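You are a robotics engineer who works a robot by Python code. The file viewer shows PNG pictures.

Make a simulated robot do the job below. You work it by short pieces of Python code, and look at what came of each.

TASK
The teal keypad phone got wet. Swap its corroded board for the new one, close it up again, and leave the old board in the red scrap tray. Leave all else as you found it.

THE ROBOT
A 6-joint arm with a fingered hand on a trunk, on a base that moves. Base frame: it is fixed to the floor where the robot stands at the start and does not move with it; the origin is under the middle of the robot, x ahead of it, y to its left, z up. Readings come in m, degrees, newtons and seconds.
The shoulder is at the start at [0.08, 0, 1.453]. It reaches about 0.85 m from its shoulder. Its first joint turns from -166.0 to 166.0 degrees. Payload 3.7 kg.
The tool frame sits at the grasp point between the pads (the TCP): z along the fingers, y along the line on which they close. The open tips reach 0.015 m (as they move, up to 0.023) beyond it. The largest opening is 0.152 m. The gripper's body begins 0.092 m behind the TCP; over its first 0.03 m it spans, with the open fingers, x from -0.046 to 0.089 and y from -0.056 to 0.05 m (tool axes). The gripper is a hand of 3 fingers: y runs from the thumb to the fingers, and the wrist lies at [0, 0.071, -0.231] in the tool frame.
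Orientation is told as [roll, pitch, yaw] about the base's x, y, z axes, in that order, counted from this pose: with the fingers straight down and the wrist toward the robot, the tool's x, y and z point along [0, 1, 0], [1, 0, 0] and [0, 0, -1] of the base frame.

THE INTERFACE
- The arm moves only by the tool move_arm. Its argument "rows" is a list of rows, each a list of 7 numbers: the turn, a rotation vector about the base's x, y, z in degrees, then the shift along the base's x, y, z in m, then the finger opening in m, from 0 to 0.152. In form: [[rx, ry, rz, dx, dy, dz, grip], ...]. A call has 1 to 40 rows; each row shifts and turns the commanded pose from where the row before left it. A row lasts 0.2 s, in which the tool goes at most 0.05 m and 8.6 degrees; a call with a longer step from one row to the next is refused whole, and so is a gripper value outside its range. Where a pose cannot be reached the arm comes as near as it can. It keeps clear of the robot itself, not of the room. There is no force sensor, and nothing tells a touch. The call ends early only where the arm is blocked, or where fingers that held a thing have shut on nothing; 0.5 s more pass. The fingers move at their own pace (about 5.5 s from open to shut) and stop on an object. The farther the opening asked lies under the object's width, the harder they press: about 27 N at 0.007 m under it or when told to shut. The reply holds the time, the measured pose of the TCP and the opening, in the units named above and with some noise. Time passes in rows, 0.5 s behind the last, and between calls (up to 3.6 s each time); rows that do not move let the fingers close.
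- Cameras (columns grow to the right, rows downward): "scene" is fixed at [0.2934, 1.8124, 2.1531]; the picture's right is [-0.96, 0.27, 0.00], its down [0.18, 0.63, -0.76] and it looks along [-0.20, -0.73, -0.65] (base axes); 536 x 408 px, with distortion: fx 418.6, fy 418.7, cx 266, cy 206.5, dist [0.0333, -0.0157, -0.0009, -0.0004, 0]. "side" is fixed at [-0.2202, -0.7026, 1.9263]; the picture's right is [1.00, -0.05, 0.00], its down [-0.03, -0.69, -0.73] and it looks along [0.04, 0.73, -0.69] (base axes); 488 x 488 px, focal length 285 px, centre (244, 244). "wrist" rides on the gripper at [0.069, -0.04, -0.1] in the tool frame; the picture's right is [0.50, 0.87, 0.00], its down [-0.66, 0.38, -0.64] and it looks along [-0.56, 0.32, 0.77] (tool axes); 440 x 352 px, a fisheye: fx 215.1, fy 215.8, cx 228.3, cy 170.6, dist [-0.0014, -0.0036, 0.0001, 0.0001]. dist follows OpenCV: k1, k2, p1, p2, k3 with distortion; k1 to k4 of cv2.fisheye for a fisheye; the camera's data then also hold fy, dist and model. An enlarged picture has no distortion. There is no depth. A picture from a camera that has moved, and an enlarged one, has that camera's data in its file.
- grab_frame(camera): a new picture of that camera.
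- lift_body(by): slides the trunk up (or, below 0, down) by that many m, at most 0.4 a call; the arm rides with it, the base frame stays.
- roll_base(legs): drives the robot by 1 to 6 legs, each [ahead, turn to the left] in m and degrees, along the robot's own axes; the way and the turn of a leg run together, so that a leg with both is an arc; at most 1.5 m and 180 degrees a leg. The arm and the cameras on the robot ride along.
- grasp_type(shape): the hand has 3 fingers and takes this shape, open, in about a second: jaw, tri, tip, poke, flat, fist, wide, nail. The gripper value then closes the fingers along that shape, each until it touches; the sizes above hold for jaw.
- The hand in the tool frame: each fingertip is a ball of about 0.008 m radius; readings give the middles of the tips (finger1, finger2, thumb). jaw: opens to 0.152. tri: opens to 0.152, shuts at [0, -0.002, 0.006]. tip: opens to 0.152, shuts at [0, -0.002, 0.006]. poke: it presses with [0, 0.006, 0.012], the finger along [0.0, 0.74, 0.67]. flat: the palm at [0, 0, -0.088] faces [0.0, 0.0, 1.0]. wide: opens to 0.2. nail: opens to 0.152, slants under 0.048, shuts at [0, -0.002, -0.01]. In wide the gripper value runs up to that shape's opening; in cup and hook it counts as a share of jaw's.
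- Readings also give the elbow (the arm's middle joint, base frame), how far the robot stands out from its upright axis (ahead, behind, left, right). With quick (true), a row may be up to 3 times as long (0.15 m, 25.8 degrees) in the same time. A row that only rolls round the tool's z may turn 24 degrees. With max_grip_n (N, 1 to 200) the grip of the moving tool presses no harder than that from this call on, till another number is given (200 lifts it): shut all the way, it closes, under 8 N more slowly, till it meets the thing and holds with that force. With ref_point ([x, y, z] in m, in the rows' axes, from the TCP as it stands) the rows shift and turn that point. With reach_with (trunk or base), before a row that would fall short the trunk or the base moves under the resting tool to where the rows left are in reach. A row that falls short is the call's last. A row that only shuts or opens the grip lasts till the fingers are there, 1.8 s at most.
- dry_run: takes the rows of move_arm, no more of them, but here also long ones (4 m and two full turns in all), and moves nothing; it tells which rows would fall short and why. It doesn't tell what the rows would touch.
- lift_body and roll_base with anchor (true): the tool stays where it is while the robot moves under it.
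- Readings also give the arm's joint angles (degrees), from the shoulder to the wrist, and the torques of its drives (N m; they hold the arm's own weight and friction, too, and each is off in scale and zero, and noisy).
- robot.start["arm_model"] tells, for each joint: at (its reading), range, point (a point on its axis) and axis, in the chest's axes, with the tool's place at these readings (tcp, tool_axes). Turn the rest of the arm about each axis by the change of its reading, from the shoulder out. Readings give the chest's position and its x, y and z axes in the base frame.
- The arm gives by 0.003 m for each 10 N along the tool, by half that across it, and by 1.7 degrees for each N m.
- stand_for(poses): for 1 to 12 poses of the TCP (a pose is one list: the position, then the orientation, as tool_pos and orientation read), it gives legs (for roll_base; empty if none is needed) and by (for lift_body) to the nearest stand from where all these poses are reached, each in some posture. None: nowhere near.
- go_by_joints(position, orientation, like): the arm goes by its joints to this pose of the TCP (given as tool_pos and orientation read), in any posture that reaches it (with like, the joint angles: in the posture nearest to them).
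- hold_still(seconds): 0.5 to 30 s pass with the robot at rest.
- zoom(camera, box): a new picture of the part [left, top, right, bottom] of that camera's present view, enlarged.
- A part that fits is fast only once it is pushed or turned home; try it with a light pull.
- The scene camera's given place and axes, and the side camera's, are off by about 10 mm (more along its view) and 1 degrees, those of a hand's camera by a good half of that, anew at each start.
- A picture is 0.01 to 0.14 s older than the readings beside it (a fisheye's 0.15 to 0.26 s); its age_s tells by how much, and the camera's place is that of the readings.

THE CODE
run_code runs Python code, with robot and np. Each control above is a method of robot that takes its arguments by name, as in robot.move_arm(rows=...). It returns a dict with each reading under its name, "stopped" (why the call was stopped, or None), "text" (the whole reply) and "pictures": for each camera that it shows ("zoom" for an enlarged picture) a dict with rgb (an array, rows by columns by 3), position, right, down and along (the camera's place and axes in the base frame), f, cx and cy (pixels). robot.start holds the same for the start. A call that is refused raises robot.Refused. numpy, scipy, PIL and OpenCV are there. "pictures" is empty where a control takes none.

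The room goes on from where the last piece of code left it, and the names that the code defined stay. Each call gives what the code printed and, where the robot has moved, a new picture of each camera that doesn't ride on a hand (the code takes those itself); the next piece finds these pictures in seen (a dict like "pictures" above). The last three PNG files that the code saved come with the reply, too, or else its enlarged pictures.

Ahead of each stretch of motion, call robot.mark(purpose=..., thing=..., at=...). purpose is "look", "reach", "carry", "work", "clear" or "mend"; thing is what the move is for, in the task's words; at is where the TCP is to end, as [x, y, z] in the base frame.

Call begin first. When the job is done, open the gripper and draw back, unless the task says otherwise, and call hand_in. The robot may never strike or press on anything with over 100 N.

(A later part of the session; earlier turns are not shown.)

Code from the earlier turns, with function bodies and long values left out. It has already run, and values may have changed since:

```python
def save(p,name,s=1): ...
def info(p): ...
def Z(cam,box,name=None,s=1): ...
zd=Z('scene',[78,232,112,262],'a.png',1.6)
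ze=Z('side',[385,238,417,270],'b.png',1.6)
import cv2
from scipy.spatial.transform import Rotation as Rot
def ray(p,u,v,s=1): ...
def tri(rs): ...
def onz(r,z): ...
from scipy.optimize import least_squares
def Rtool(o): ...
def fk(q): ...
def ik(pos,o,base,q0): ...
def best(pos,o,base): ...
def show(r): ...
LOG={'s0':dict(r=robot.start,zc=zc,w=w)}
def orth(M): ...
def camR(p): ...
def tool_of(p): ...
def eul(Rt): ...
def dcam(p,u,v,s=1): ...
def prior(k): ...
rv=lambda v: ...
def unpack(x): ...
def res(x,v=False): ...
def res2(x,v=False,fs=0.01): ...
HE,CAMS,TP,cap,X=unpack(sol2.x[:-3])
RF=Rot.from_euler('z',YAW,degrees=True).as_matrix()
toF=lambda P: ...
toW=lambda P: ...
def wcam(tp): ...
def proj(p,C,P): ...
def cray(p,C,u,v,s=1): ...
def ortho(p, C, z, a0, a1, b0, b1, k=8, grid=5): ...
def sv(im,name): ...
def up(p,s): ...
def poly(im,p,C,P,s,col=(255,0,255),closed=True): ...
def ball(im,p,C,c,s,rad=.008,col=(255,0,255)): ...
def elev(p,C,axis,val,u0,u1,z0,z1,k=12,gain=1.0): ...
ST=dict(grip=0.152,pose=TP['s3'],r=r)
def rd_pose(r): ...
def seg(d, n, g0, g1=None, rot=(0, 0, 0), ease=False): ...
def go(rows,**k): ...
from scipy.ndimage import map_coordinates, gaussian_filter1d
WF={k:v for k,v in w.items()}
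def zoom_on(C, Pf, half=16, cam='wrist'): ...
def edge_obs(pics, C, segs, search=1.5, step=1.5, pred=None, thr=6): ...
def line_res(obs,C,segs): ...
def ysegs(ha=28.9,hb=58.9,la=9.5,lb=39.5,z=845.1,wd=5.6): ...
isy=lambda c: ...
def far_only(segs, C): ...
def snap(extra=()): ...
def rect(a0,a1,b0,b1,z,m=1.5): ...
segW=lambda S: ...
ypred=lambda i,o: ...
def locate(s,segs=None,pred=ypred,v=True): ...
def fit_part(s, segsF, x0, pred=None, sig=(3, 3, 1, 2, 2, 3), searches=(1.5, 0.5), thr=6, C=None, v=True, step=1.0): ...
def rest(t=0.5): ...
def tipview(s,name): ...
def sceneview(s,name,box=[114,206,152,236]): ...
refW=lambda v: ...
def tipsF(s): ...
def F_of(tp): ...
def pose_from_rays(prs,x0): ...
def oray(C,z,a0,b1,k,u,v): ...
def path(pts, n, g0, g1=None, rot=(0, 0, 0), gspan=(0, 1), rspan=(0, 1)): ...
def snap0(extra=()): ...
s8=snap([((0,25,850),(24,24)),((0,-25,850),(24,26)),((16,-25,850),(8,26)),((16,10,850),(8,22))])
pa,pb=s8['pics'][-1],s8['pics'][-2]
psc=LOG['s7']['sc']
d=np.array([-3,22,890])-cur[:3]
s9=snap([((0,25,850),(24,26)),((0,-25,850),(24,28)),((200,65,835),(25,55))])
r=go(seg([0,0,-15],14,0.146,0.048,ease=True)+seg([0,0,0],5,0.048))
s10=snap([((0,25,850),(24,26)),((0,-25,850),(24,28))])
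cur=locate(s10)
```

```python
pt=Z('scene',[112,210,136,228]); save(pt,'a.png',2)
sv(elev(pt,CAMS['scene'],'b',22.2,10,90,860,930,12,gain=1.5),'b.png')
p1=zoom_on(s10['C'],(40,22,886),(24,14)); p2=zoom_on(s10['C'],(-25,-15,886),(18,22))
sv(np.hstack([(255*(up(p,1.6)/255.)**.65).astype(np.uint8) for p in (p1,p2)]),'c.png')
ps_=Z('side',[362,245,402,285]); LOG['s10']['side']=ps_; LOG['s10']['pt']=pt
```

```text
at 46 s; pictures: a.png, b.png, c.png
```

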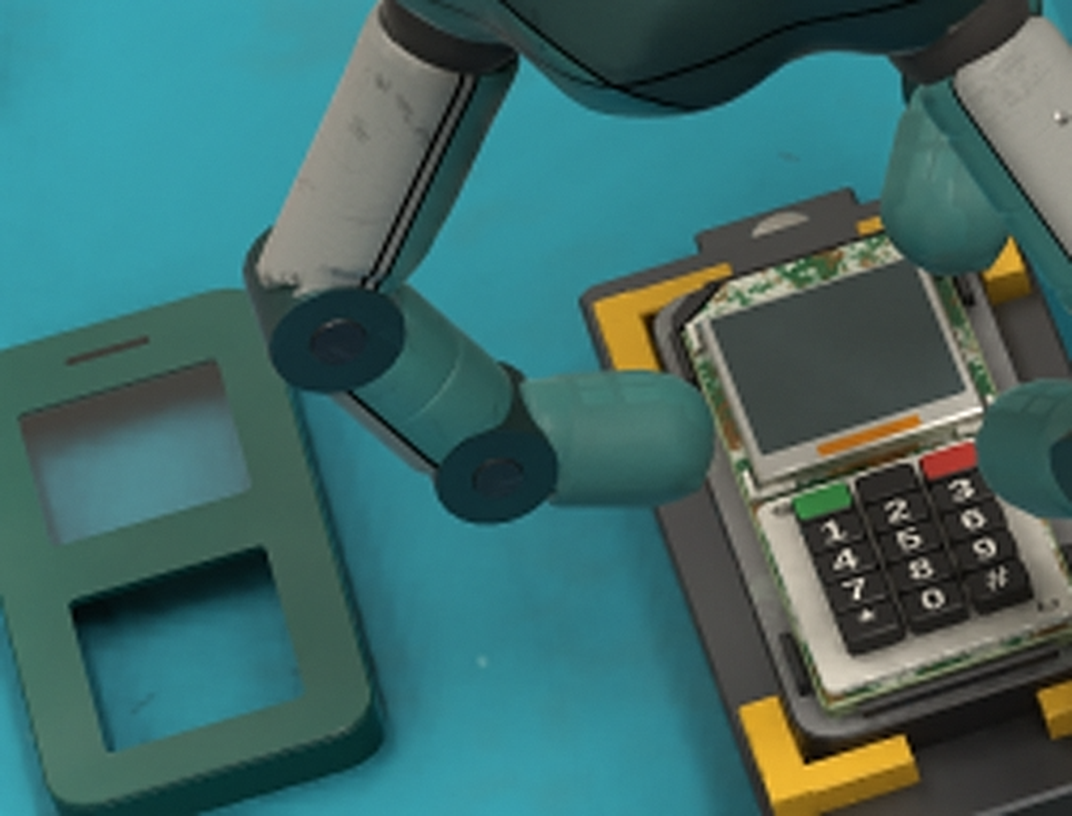

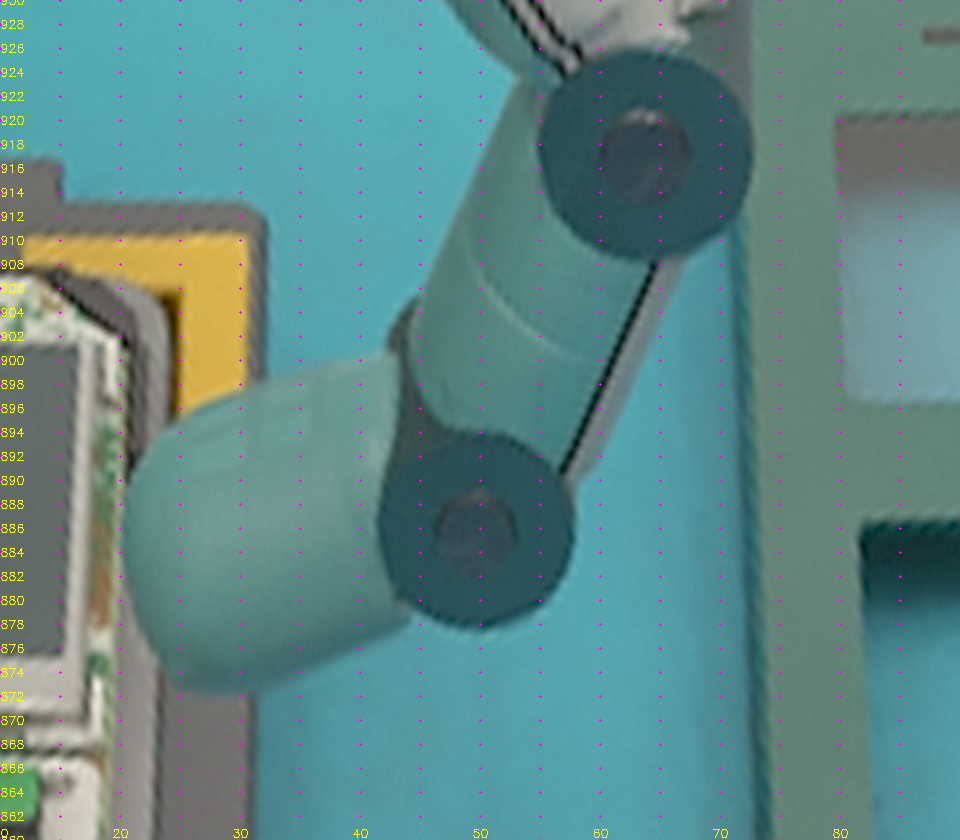

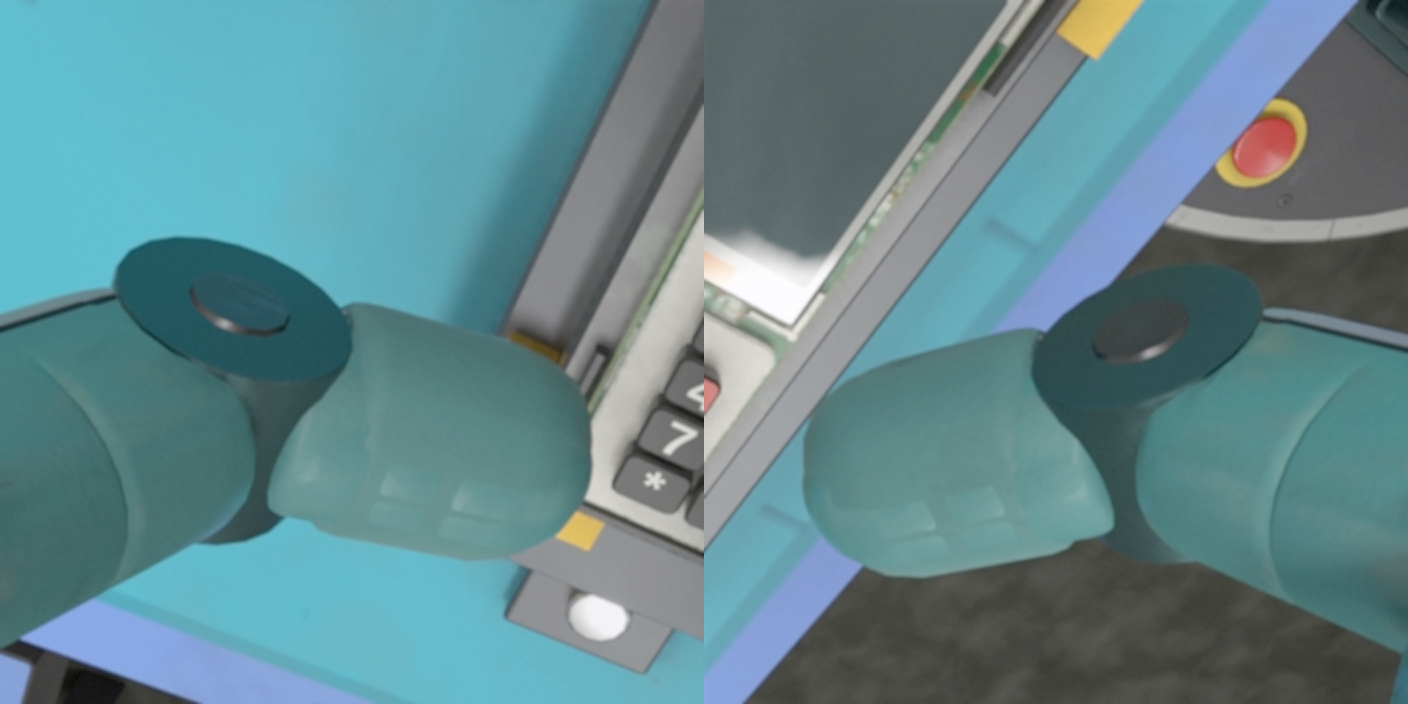

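```python
robot.mark(purpose='reach',thing='keypad of the teal phone',at=toW([-.005,.0254,.85]).tolist())
d=np.array([-5.0,25.4,857.5])-cur[:3]
r=go(seg(d,5,0.048,0.039,ease=True)+seg([0,0,0],3,0.039),max_grip_n=5)
PH=[((0,25,852),(22,24)),((0,-22,852),(22,26))]
s=snap(PH); cur=locate(s); print(tipsF(s)); LOG['s11']=s
def tipboxes(s,half=16):
    B=[]
    for fi in (2,1,0):
        t=np.array(s['r']['fingertips'][fi]); t=t+np.r_[t[:2]/np.linalg.norm(t[:2])*.007,0]
        uv=proj(WF,HE,t); hw=38; B.append([int(uv[0]-hw),int(uv[1]-hw),int(uv[0]+hw),int(uv[1]+hw)])
    return B
TB=tipboxes(s); T0=[Z('wrist',b) for b in TB]
gam=lambda im,g=.7:(255*(im/255.)**g).astype(np.uint8)
sv(np.hstack([gam(p['rgb']) for p in T0]),'a.png'); sceneview(s,'b.png',[118,212,152,238]);
```

```text
stopped: None | t 47.9 | F pose [ -5.02  25.92 855.2   -0.2   -0.1    0.05] | grip 0.0396 chest z 1.3533
  tips [[23.4, 14.0, -9.5], [-24.0, 13.1, -9.8], [-0.8, -27.5, -10.2]] r [27.3 27.3 27.5]
  q [-53.5, 2.6, 0.0, 111.0, -29.9, -85.9, -135.1] tau [0.33, 5.96, 1.12, 4.76, -0.58, 0.5, -0.05]
located [ -4.31  25.46 857.07  -0.16  -0.15   0.1 ] prior [ -5.29  25.5  855.22  -0.15  -0.16   0.05] n 97 {2: 0.03, 3: -0.06, 4: 0.11, 5: -0.03, 6: -0.0, 7: -0.08, 8: 0.33, 9: 0.08, 10: 0.01, 11: 0.16, 12: 0.06, 13: 0.09, 14: -0.01, 15: 0.12}
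[[-18.3   2.1 866.6]
 [-17.5  49.5 866.8]
 [ 23.2  26.3 867.3]]
at 48 s; pictures: scene, side, a.png, b.png
```

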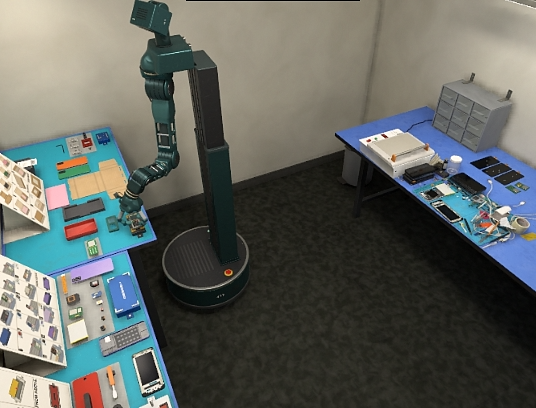

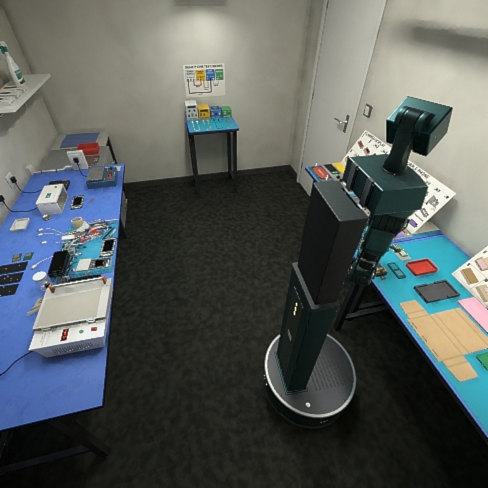

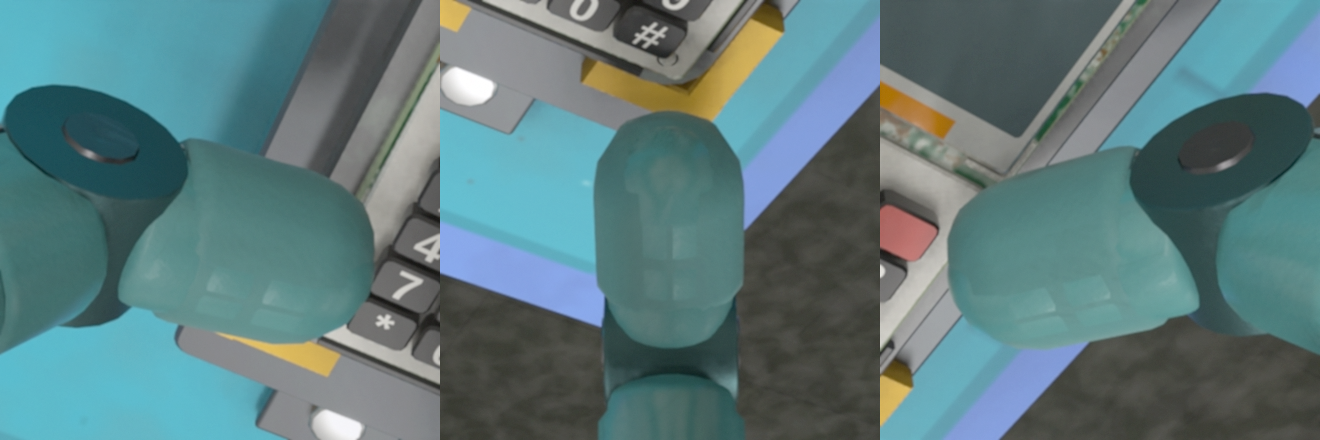

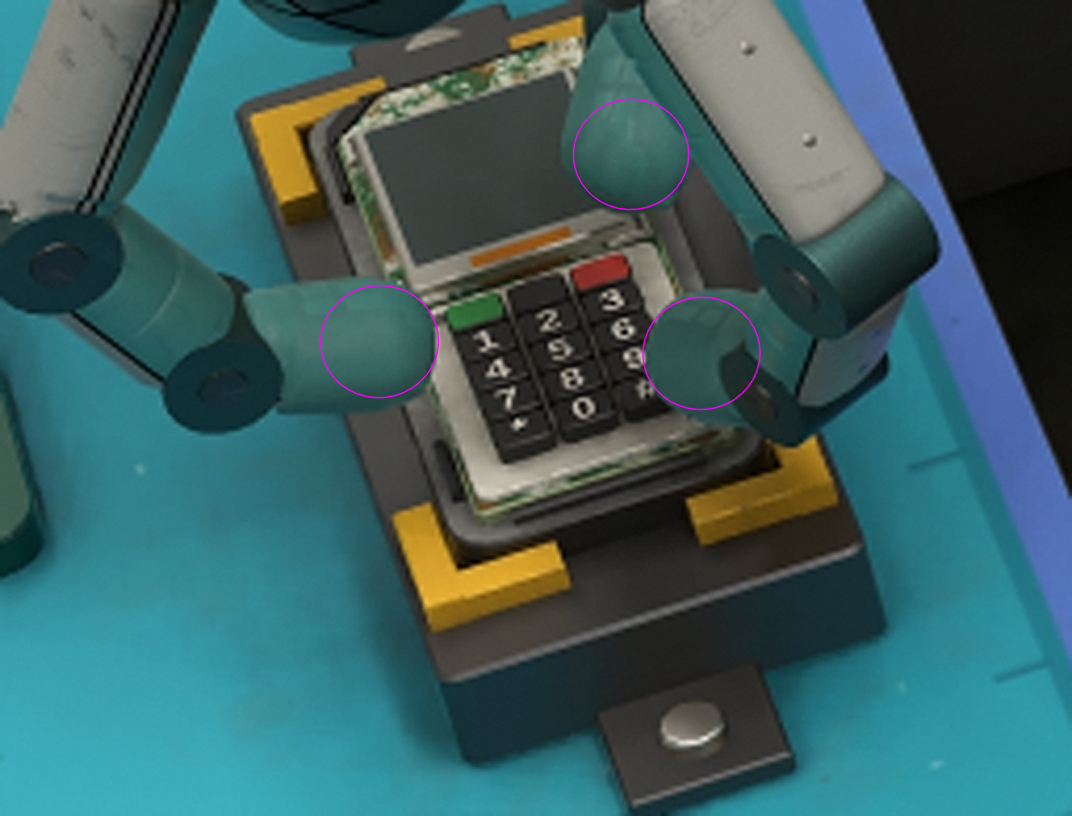

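```python
def shift(p0,p1,c,h):
    g=lambda p:cv2.GaussianBlur(cv2.cvtColor(p['rgb'],cv2.COLOR_RGB2GRAY).astype(np.float32),(0,0),1.2)
    a,b=g(p0),g(p1); m=25
    t=a[c[1]-h[1]:c[1]+h[1],c[0]-h[0]:c[0]+h[0]]; w_=b[c[1]-h[1]-m:c[1]+h[1]+m,c[0]-h[0]-m:c[0]+h[0]+m]
    R_=cv2.matchTemplate(w_,t,cv2.TM_CCOEFF_NORMED); y,x=np.unravel_index(R_.argmax(),R_.shape)
    sub=lambda l,c_,r_:.5*(l-r_)/(l-2*c_+r_)
    try: return (round(float(x-m+sub(*R_[y,x-1:x+2])),1),round(float(y-m+sub(*R_[y-1:y+2,x])),1),round(float(R_.max()),2))
    except Exception: return (x-m,y-m,0)
def defl(T0,TB):
    T=[Z('wrist',b) for b in TB]
    o=[shift(T0[0],T[0],(100,137),(45,30)),shift(T0[0],T[0],(215,255),(70,50)),shift(T0[1],T[1],(228,300),(55,60)),shift(T0[2],T[2],(336,148),(45,30)),shift(T0[2],T[2],(225,260),(70,50))]
    print('  px shift: thumb cap/pad',o[:2],'f2',o[2],'f1 cap/pad',o[3:]); return T,o
for dz in (-4,-2,-2):
    r=go(seg([-.2,0,dz],2,0.039)+seg([0,0,0],1,0.039))
    s=snap(PH); cur=locate(s,v=False); print('located',cur.round(2)); T,o=defl(T0,TB)
    if max(abs(o[1][1]),abs(o[4][1]))>3: break
sv(np.hstack([gam(p['rgb']) for p in T]),'a.png'); sceneview(s,'b.png',[118,212,152,238]);print(tipsF(s))
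```

```text
stopped: None | t 48.8 | F pose [ -5.97  26.82 850.5   -0.2   -0.1    0.05] | grip 0.0396 chest z 1.3533
  tips [[23.4, 14.0, -9.5], [-24.0, 13.1, -9.8], [-0.8, -27.5, -10.2]] r [27.3 27.3 27.5]
  q [-53.7, 2.4, 0.0, 110.2, -30.1, -85.2, -134.5] tau [0.38, 5.9, 1.15, 4.69, -0.54, 0.61, 0.01]
located [ -5.28  25.89 853.17  -0.23  -0.1    0.08]
  px shift: thumb cap/pad [(0.1, -0.0, 0.99), (0.1, 0.1, 1.0)] f2 (-0.0, -0.0, 1.0) f1 cap/pad [(-0.0, -0.1, 1.0), (0.1, -0.1, 1.0)]
stopped: None | t 49.5 | F pose [ -4.38  27.13 850.9   -0.2   -0.1    0.05] | grip 0.0396 chest z 1.3533
  tips [[23.4, 14.0, -9.5], [-24.0, 13.1, -9.8], [-0.8, -27.5, -10.2]] r [27.3 27.3 27.5]
  q [-53.7, 2.3, 0.0, 110.0, -30.1, -84.9, -134.3] tau [0.27, 6.05, 1.24, 4.67, -0.57, 0.53, -0.03]
located [ -5.19  25.93 851.42  -0.18  -0.1    0.07]
  px shift: thumb cap/pad [(0.0, -0.0, 0.99), (0.1, 0.1, 1.0)] f2 (-0.0, -0.0, 1.0) f1 cap/pad [(-0.1, -0.1, 1.0), (0.1, -0.1, 1.0)]
stopped: None | t 50.4 | F pose [ -4.92  25.39 849.    -0.2   -0.1    0.05] | grip 0.0396 chest z 1.3533
  tips [[23.4, 14.0, -9.5], [-24.0, 13.1, -9.8], [-0.8, -27.5, -10.2]] r [27.3 27.3 27.5]
  q [-53.8, 2.1, 0.0, 109.8, -30.1, -84.6, -134.1] tau [0.66, 6.7, 1.07, 4.44, -0.51, 0.5, -0.06]
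located [ -6.38  25.61 849.43  -0.22  -0.14   0.09]
  px shift: thumb cap/pad [(0.1, -0.0, 0.98), (0.1, 0.1, 1.0)] f2 (-0.0, -0.0, 1.0) f1 cap/pad [(-0.1, 0.0, 0.99), (-0.2, 0.3, 1.0)]
[[-20.4   2.2 859. ]
 [-19.5  49.6 859.1]
 [ 21.1  26.5 859.7]]
at 50 s; pictures: scene, side, a.png, b.png
```

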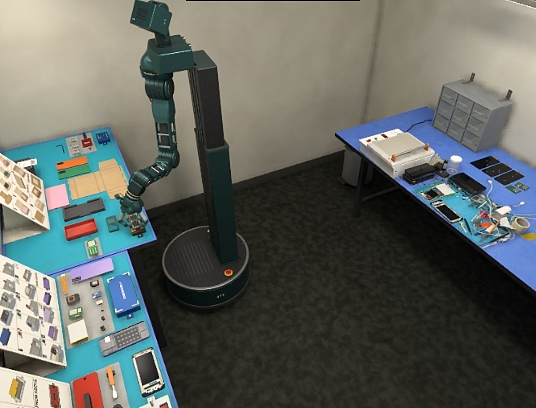

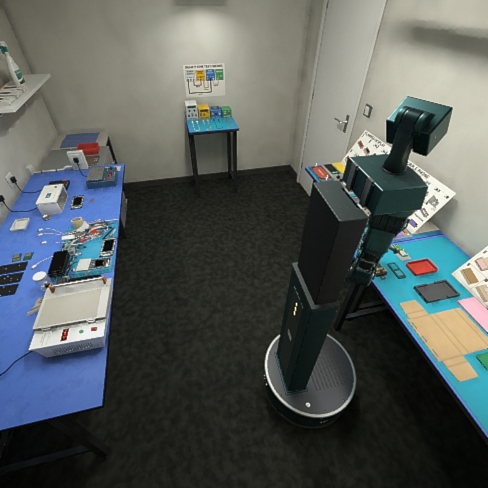

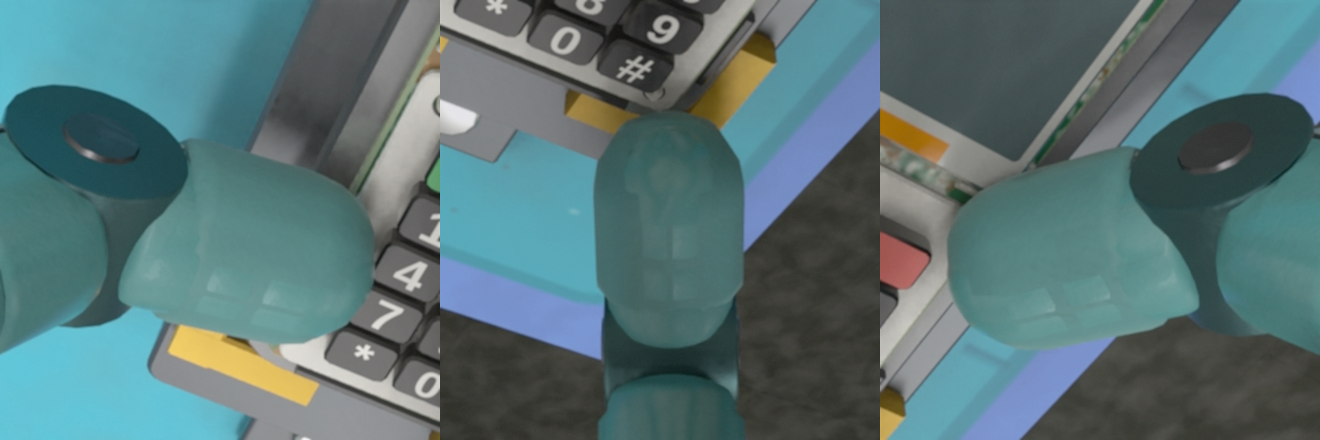

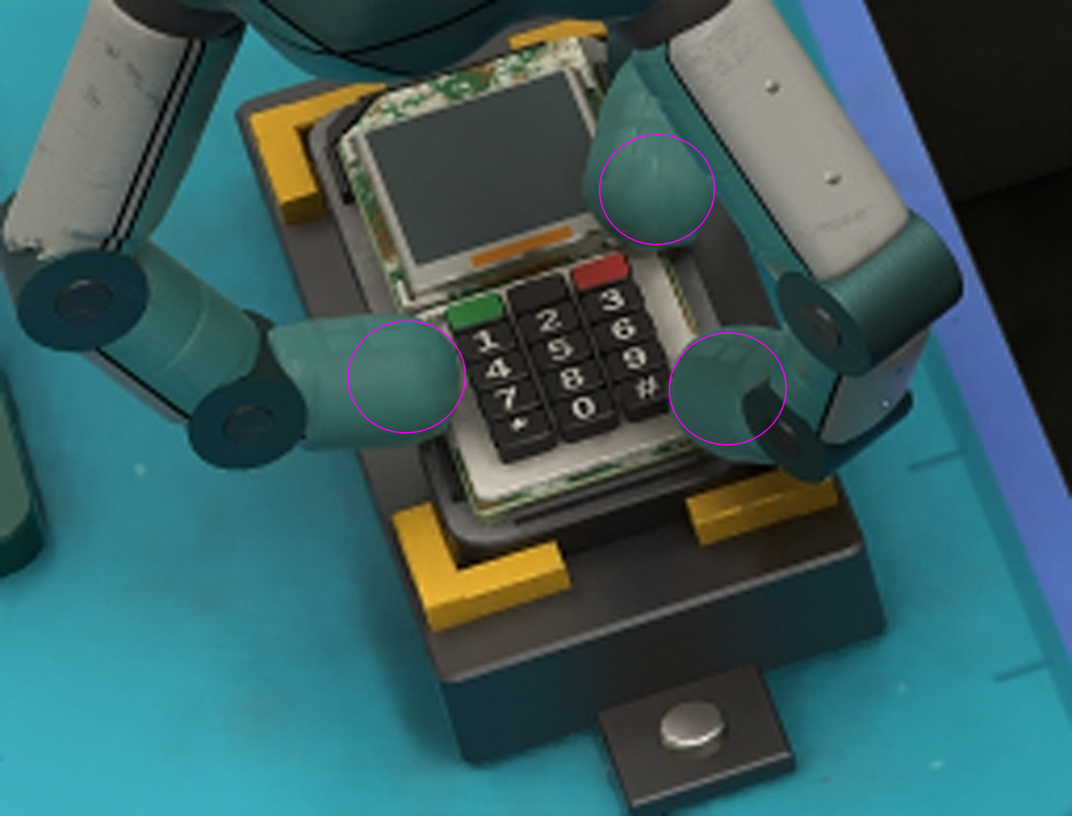

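```python
KEY=[]
def keysegs():
    S=[]
    for a in (-9.15,9.15):
        S+=rect(a-3.9,a+3.9,-13.85-2.9,-13.85+2.9,0,1.3)
    return S
sv(ortho(s9['pics'],s9['C'],.8549,-20,20,0,50,16,grid=5),'c.png')
r=go(seg([1.3,-.3,-1.1],2,0.039)+seg([0,0,0],1,0.039))
s=snap(PH); cur=locate(s,v=False); print('located',cur.round(2)); T,o=defl(T0,TB); print(tipsF(s))
r=go(seg([0,0,0],1,0.015)+seg([0,0,0],1,0.015),max_grip_n=5)
s=snap(PH); cur=locate(s,v=False); print('located',cur.round(2)); T,o=defl(T0,TB); print(tipsF(s))
sv(np.hstack([gam(p['rgb']) for p in T]),'a.png'); sceneview(s,'b.png',[118,212,152,238]);
```

```text
stopped: None | t 51.1 | F pose [ -4.31  25.89 848.6   -0.2   -0.1    0.05] | grip 0.0397 chest z 1.3533
  tips [[23.4, 14.0, -9.5], [-24.0, 13.1, -9.8], [-0.8, -27.5, -10.2]] r [27.3 27.3 27.5]
  q [-53.6, 2.2, 0.0, 109.5, -30.0, -84.3, -134.2] tau [0.54, 6.15, 1.13, 4.04, -0.53, 0.47, -0.03]
located [ -4.53  25.33 848.74  -0.23  -0.08   0.04]
  px shift: thumb cap/pad [(0.1, -0.0, 0.98), (0.1, 0.1, 1.0)] f2 (0.0, 0.0, 1.0) f1 cap/pad [(-1.2, 1.2, 0.99), (-0.9, 2.0, 1.0)]
[[-18.5   2.  858.3]
 [-17.7  49.4 858.4]
 [ 23.   26.2 859. ]]
stopped: None | t 52.6 | F pose [ -4.73  26.38 848.4   -0.1   -0.1    0.05] | grip 0.0346 chest z 1.354
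  tips [[21.5, 12.3, -10.5], [-22.0, 13.4, -9.8], [-0.8, -24.9, -10.4]] r [24.8 25.8 24.9]
  q [-53.6, 2.2, 0.0, 109.5, -30.0, -84.3, -134.1] tau [1.14, 5.55, 1.16, 4.09, -1.12, 0.35, -0.19]
located [ -4.98  26.09 848.49  -0.19  -0.12   0.08]
  px shift: thumb cap/pad [(np.int64(25), np.int64(11), 0), (np.int64(25), np.int64(25), 0)] f2 (-0.1, -9.1, 1.0) f1 cap/pad [(np.int64(-25), np.int64(9), 0), (np.int64(-25), np.int64(13), 0)]
[[-17.3   4.6 859. ]
 [-18.4  48.1 858.2]
 [ 19.9  27.  858.9]]
at 53 s; pictures: scene, side, c.png, a.png, b.png
```

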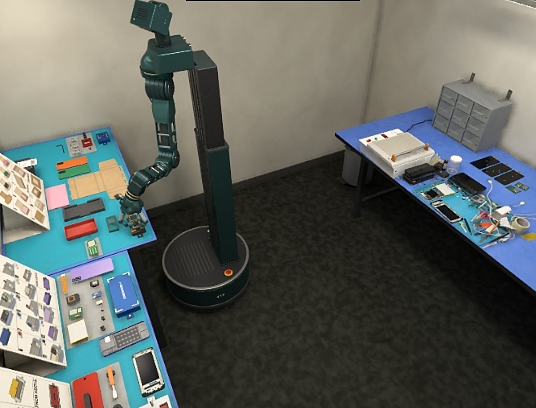

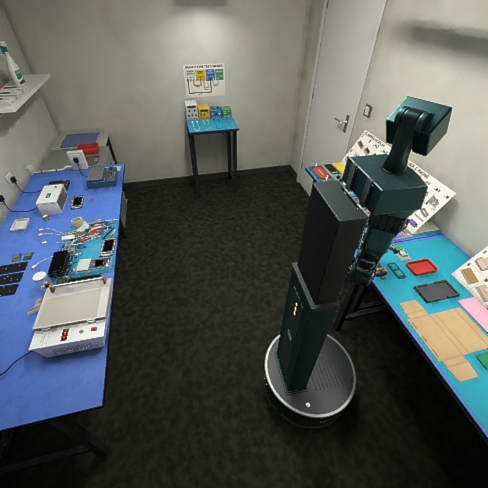

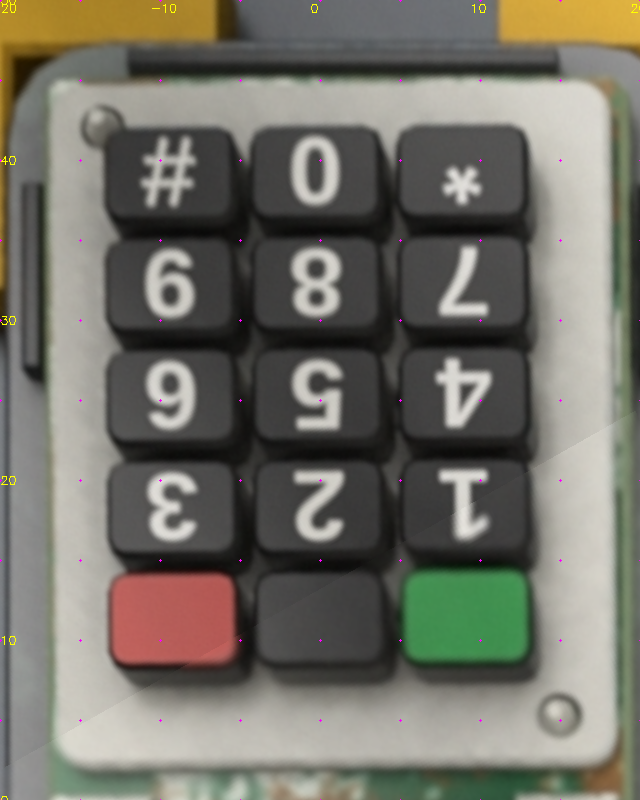

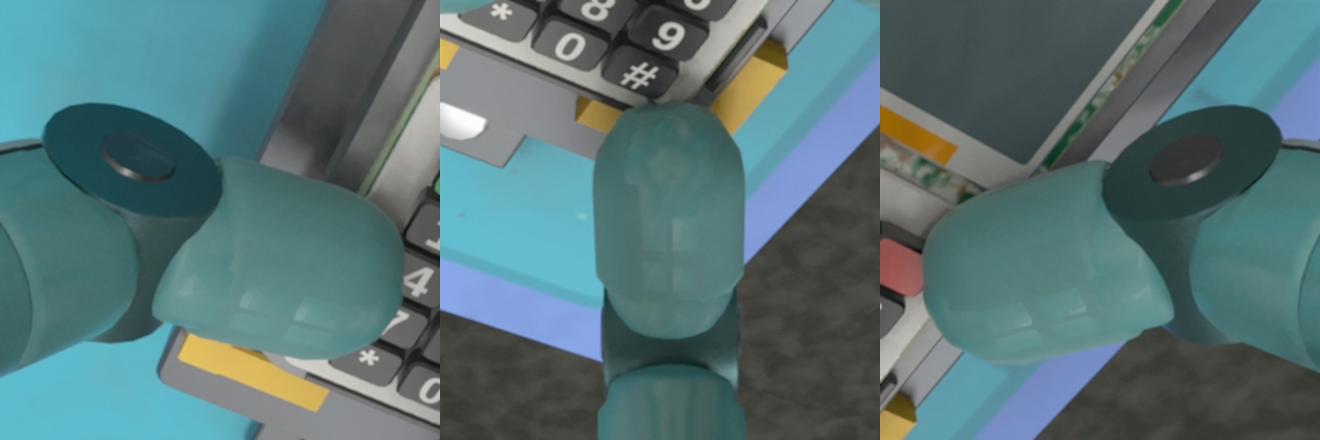

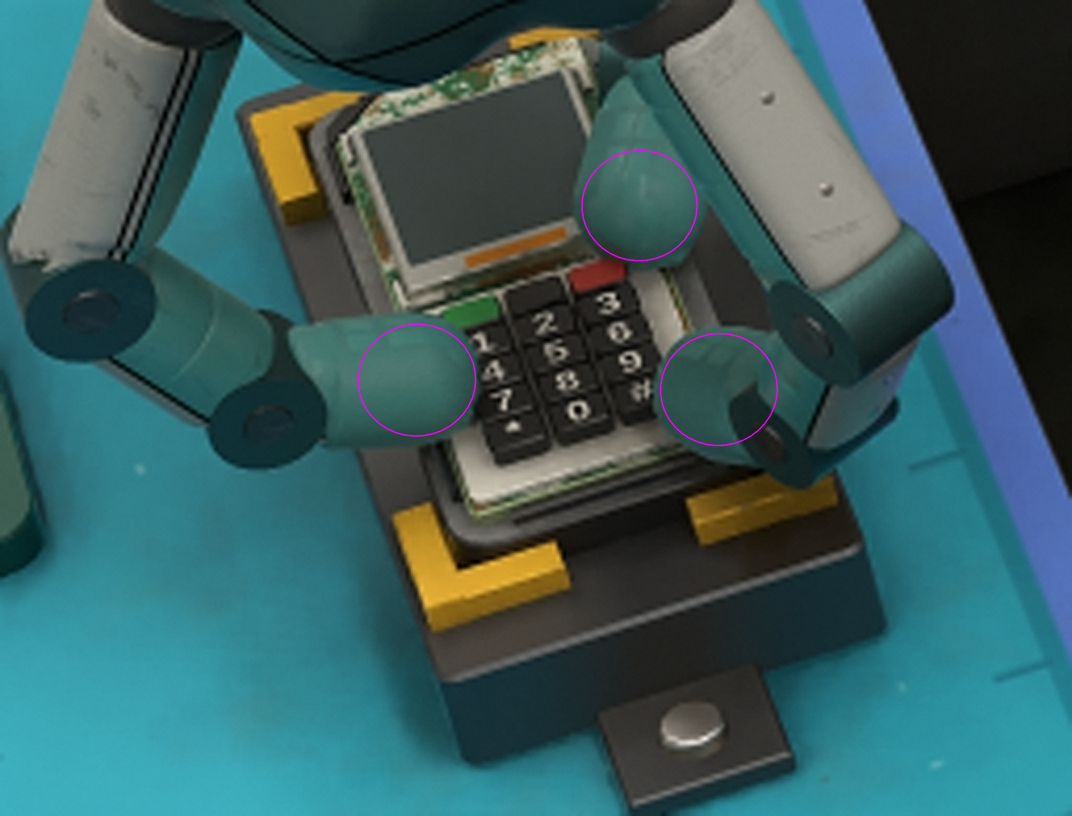

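```python
robot.mark(purpose='work',thing='keypad of the teal phone',at=toW([-.005,.0254,.855]).tolist())
r=go(seg([0,0,5],5,0.015)+seg([0,0,0],1,0.015))
s=snap(PH); cur=locate(s,v=False); print('located',cur.round(2)); print(tipsF(s))
save(s['pics'][-2],'a.png',2); pz=sceneview(s,'b.png',[118,212,152,238]);
```

```text
stopped: None | t 54.3 | F pose [ -4.76  25.16 852.1   -0.2   -0.1    0.05] | grip 0.0321 chest z 1.3547
  tips [[21.5, 12.3, -10.5], [-21.3, 11.8, -10.2], [0.3, -24.2, -10.2]] r [24.8 24.4 24.2]
  q [-53.5, 2.3, 0.0, 110.4, -30.0, -85.2, -134.7] tau [0.18, 6.4, 1.15, 4.59, -0.58, 0.53, -0.03]
located [ -4.37  25.16 853.22  -0.21  -0.12   0.11]
[[-16.7   3.7 863.8]
 [-16.2  46.5 863.3]
 [ 19.8  24.9 863.5]]
at 54 s; pictures: scene, side, a.png, b.png
```

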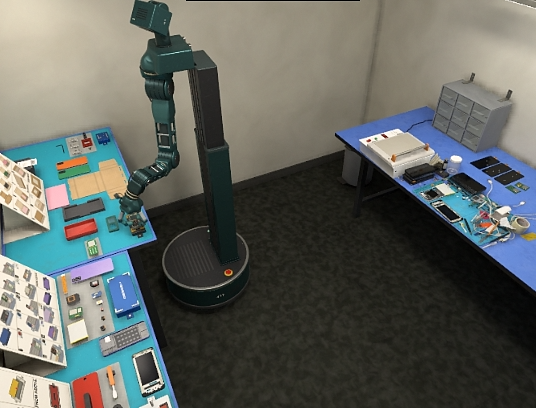

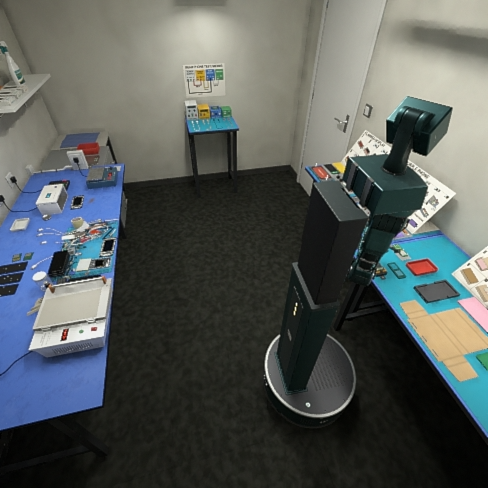

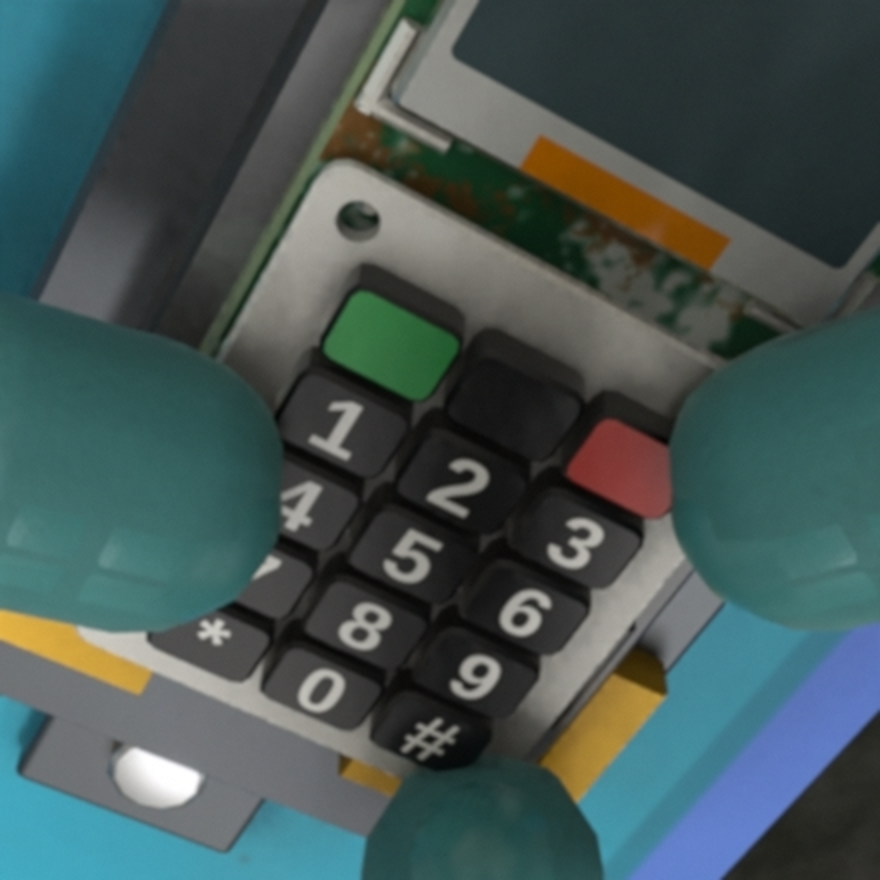

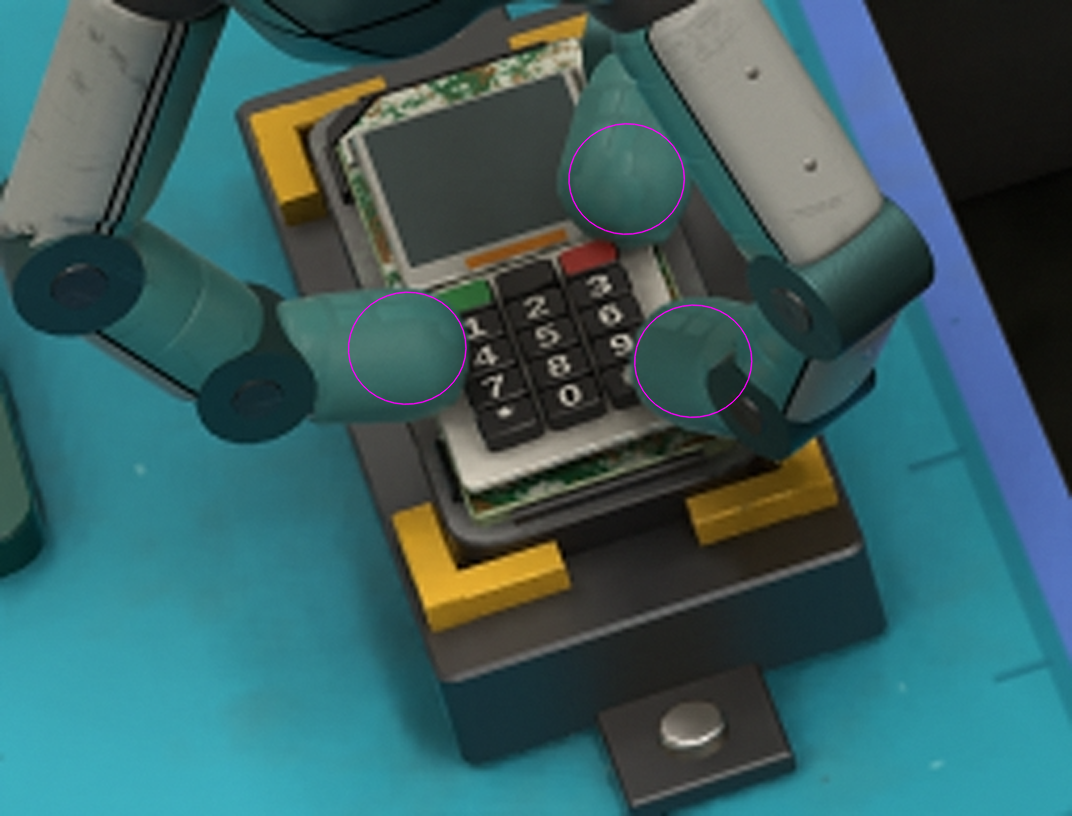

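```python
def Rx(x): return rv(np.radians(x[3:]))
def partW(x,P): return toW((np.array(x[:3])+np.array(P)@Rx(x).T)/1000)
def samp(p,C,Pw,sig_mm):
    dist=np.mean((Pw-C[0])@C[1][:,2]); sg=max(sig_mm/1000*p['f']/dist,.3); key=round(float(sg),1)
    ch=p.setdefault('_c',{})
    if key not in ch: ch[key]=cv2.GaussianBlur(p['rgb'].astype(np.float32),(0,0),key)
    im=ch[key]
    def f(Pw):
        uv=proj(p,C,Pw); ok=(uv.min(1)>2)&(uv[:,0]<im.shape[1]-3)&(uv[:,1]<im.shape[0]-3)
        return np.stack([map_coordinates(im[...,c],[uv[:,1],uv[:,0]],order=1,mode='nearest') for c in range(3)],1),ok
    return f
def grid(a0,a1,b0,b1,z=0,st=.3):
    A,B=np.meshgrid(np.arange(a0,a1+1e-6,st),np.arange(b0,b1+1e-6,st)); return np.stack([A.ravel(),B.ravel(),np.full(A.size,float(z))],1)
def nrm(c): c=c-c.mean(0); return c/(np.sqrt((c**2).mean())+1e-6)
def match_patches(patches,ref,pics,C,x,rng=1.5,sig=.15,minc=.85):
    # find each patch of the part in new pictures; gives (part point, ray, weight)
    pr,Cr,xr=ref; out=[]
    for P in patches:
        def pick(ps,C,Pw):
            c=[p for p in ps if samp(p,C,Pw,sig)(Pw)[1].all()]
            return max(c,key=lambda p:p['f']) if c else None
        p0=pick(pr,Cr,partW(xr,P)); p1=pick(pics,C,partW(x,P))
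        if p0 is None or p1 is None: continue
        t=nrm(samp(p0,Cr,partW(xr,P),sig)(partW(xr,P))[0]); f=samp(p1,C,partW(x,P),sig)
        e=lambda d:(nrm(f(partW(x,P+[d[0],d[1],0]))[0])-t).ravel()
        g=np.arange(-rng,rng+.01,.5); d0=min(((da,db) for da in g for db in g),key=lambda d:np.mean(e(d)**2))
        so=least_squares(e,np.array(d0)+1e-3,diff_step=None,x_scale=1,max_nfev=15,jac=lambda d:np.stack([(e(d+[.04,0])-e(d-[.04,0]))/.08,(e(d+[0,.04])-e(d-[0,.04]))/.08],1))
        cc=1-np.mean(so.fun**2)/2
        if cc<minc: continue
        c=P.mean(0); Q=partW(x,c+[*so.x,0]); d=Q-C[0]; out.append((c,(C[0],d/np.linalg.norm(d)),cc))
    return out
KP=[grid(a-3.2,a+3.2,b-2.4,b+2.4) for a in(-9.15,0,9.15) for b in(-6.95,0,6.95,13.9)]+[grid(a-4.4,a+4.4,-13.9-3.3,-13.9+3.3) for a in(-9.15,9.15)]
xK0=np.array([-0.05,25.3,854.9,0,0,0])
REF={'key':dict(P=KP,w=(s9['pics'],s9['C'],xK0),s=([psc],CAMS['scene'],xK0))}
def track(name,s,x,psn=None,rng=2,ws=.5,Cs=None):
    R_=REF[name]; x=np.array(x,float); Cs=CAMS['scene'] if Cs is None else Cs
    for it,rg in enumerate((rng,.5)):
        m=[(c,r_,1) for c,r_,cc in match_patches(R_['P'],R_['w'],s['pics'],s['C'],x,rg)]
        m2=[(c,r_,ws) for c,r_,cc in match_patches(R_.get('Ps',R_['P']),R_['s'],[psn],Cs,x,rg,sig=.3)] if psn is not None else []
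        x0=x.copy()
        f=lambda x:np.r_[np.concatenate([np.cross(partW(x,P)-o,d)*1000*wt for P,(o,d),wt in m+m2]),(x-x0)*.004]
        so=least_squares(f,x,loss='soft_l1',f_scale=.1); x=so.x
    print(name,x.round(2),'n',len(m),len(m2),'rms',np.sqrt(np.mean(so.fun**2)*1.5).round(3)); return x
track('key',s10,xK0,LOG['s10']['pt']); track('key',s10,xK0); track('key',LOG['s11'],xK0)
xk=track('key',s,xK0+[.8,0,3.5,0,0,0],pz); xk_w=track('key',s,xk); LOG['s12']=s
```

```text
key [ -0.05  25.33 854.92  -0.03   0.05  -0.02] n 14 14 rms 0.023
key [  0.    25.22 855.13  -0.13  -0.11  -0.06] n 14 0 rms 0.009
key [ -0.01  25.27 855.12   0.03   0.1    0.06] n 14 0 rms 0.012
key [  1.04  26.09 858.62   0.14   2.1   -0.66] n 12 10 rms 0.027
key [  1.06  26.03 858.71   0.16   2.1   -0.66] n 12 0 rms 0.018
at 54 s; pictures: none, as the robot has not moved
```

```python
def rel(xnow,xgoal): return np.array(xgoal[:3])-np.array(xnow[:3]),np.degrees(Rot.from_matrix(Rx(np.array(xgoal,float))@Rx(np.array(xnow,float)).T).as_rotvec())
robot.mark(purpose='carry',thing='keypad of the teal phone',at=toW([.195,.089,.8345]).tolist())
d,ro=rel(xk,[200.7,90.1,848,0,0,0])
r=go(path([[8,2,12],[100,32,16],[d[0]-8,d[1]-2,d[2]+12],d],18,0.015,rot=ro,rspan=(.1,.9))+seg([0,0,0],2,0.015),ref_point=refW(xk[:3]-cur[:3]))
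NB=[((200.7,90,843),(22,26)),((200.7,43,835),(22,30))]
s=snap0(NB); LOG['s13']=s; print(F_of(s['pose']))
NBOX=[78,232,112,259]
pz=sceneview(s,'b.png',NBOX); s['sc']=pz; s['sd']=Z('side',[385,238,417,270],'c.png',1.6)
sv(np.hstack([up(p,1.6) for p in s['pics']]),'a.png')
```

```text
stopped: None | t 58.8 | F pose [195.77  89.67 841.1   -0.38  -2.1    0.54] | grip 0.0325 chest z 1.3547
  tips [[21.5, 12.3, -10.5], [-20.8, 11.9, -11.0], [0.3, -24.2, -10.2]] r [24.8 24.  24.2]
  q [-40.9, 35.2, 0.0, 56.8, -28.3, -59.8, -135.6] tau [0.16, 13.24, 1.2, 5.05, -0.55, 0.55, -0.04]
[195.9765  90.0772 841.3811  -0.3422  -2.0679   0.4712]
at 59 s; pictures: scene, side, b.png, c.png, a.png
```

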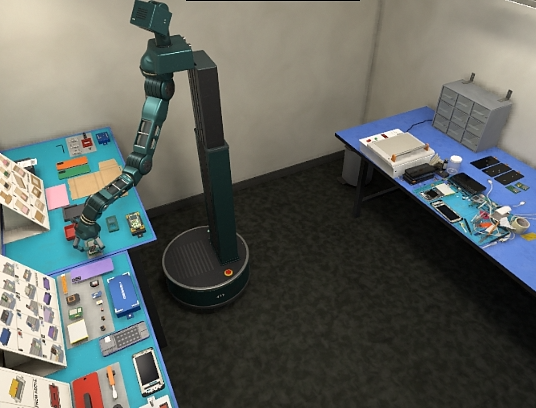

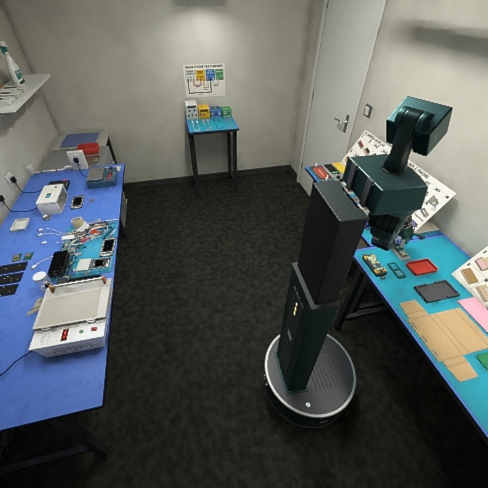

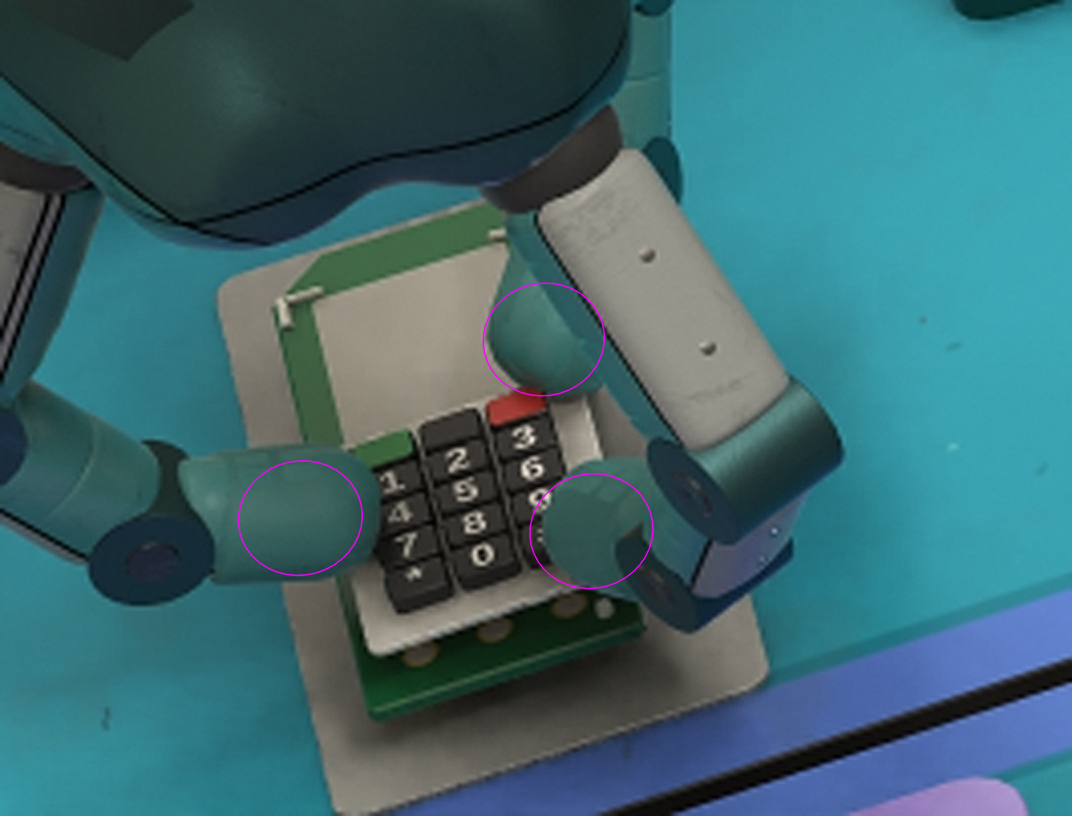

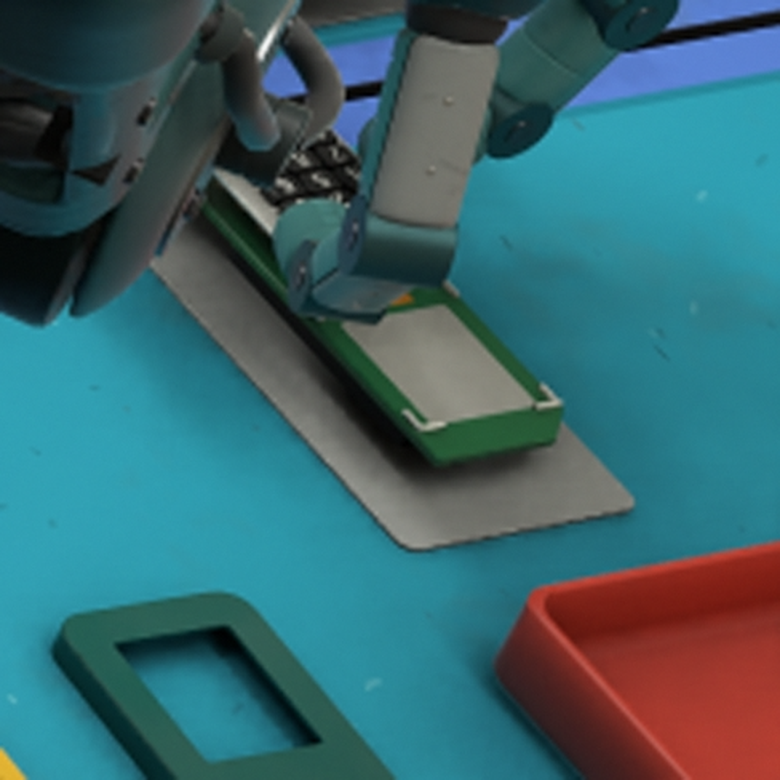

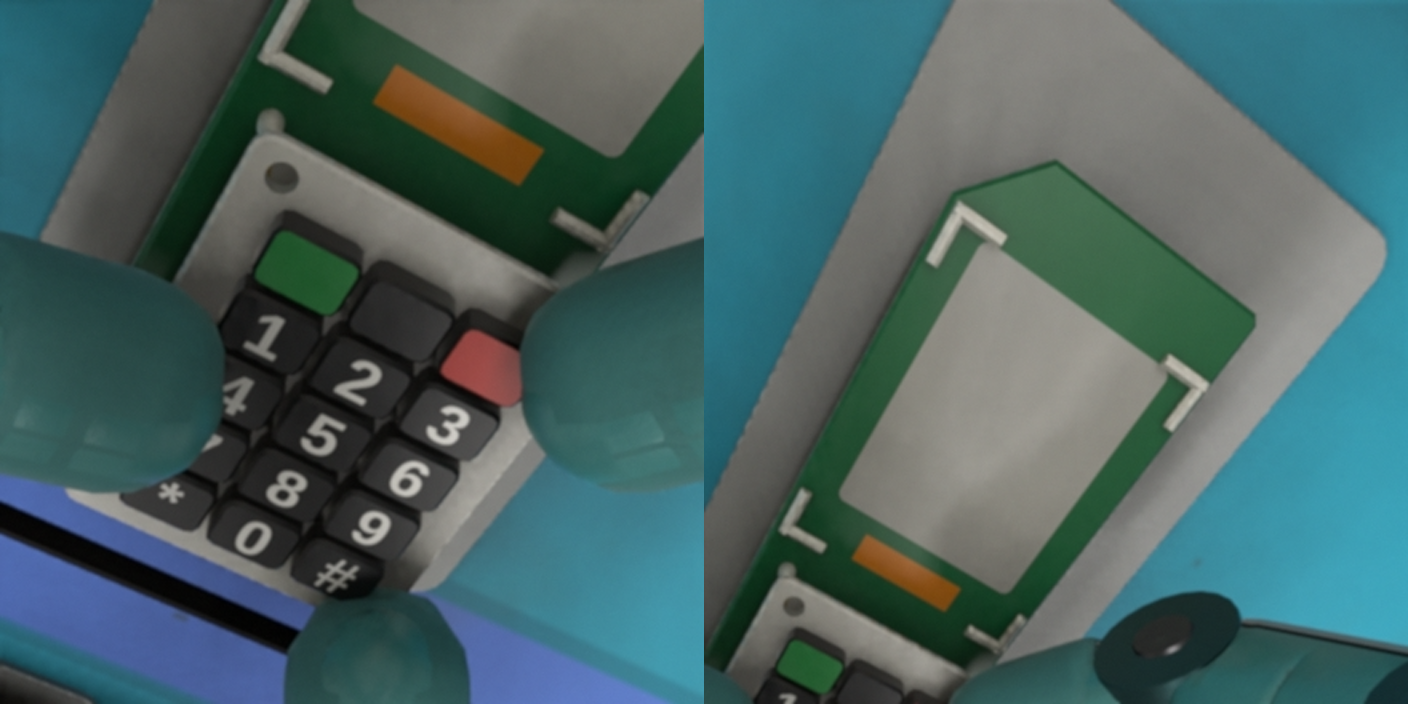

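```python
def carry_pose(x,s_old,s_new):
    Ro,to=s_old['pose'][1],s_old['pose'][0]; Rn,tn=s_new['pose'][1],s_new['pose'][0]
    p=tn+Rn@Ro.T@(toW(np.array(x[:3])/1000)-to); Rm=RF.T@Rn@Ro.T@RF@Rx(x)
    return np.r_[toF(p)*1000,np.degrees(Rot.from_matrix(Rm).as_rotvec())]
xp=carry_pose(xk_w,LOG['s12'],s); print('expected',xp.round(2))
xk2=track('key',s,xp)
sv(np.hstack([ortho(s['pics'][::-1],s['C'],.835,178,224,12,80,12),ortho(s9['pics'],s9['C'],.8499,178-200.7,224-200.7,12-64.8,80-64.8,12)[:816,:551]]),'a.png')
sv(np.hstack([ortho(zd,CAMS['scene'],.835,178,224,12,118,8),ortho(ze,CAMS['side'],.835,178,224,12,118,8),ortho(s9['pics'][-1],s9['C'],.835,178,224,12,118,8)]),'b.png')
```

```text
expected [201.21  90.99 847.05   0.03   0.16  -0.29]
key [201.32  90.78 847.44   0.19   0.6   -0.3 ] n 11 0 rms 0.011
at 59 s; pictures: a.png, b.png
```

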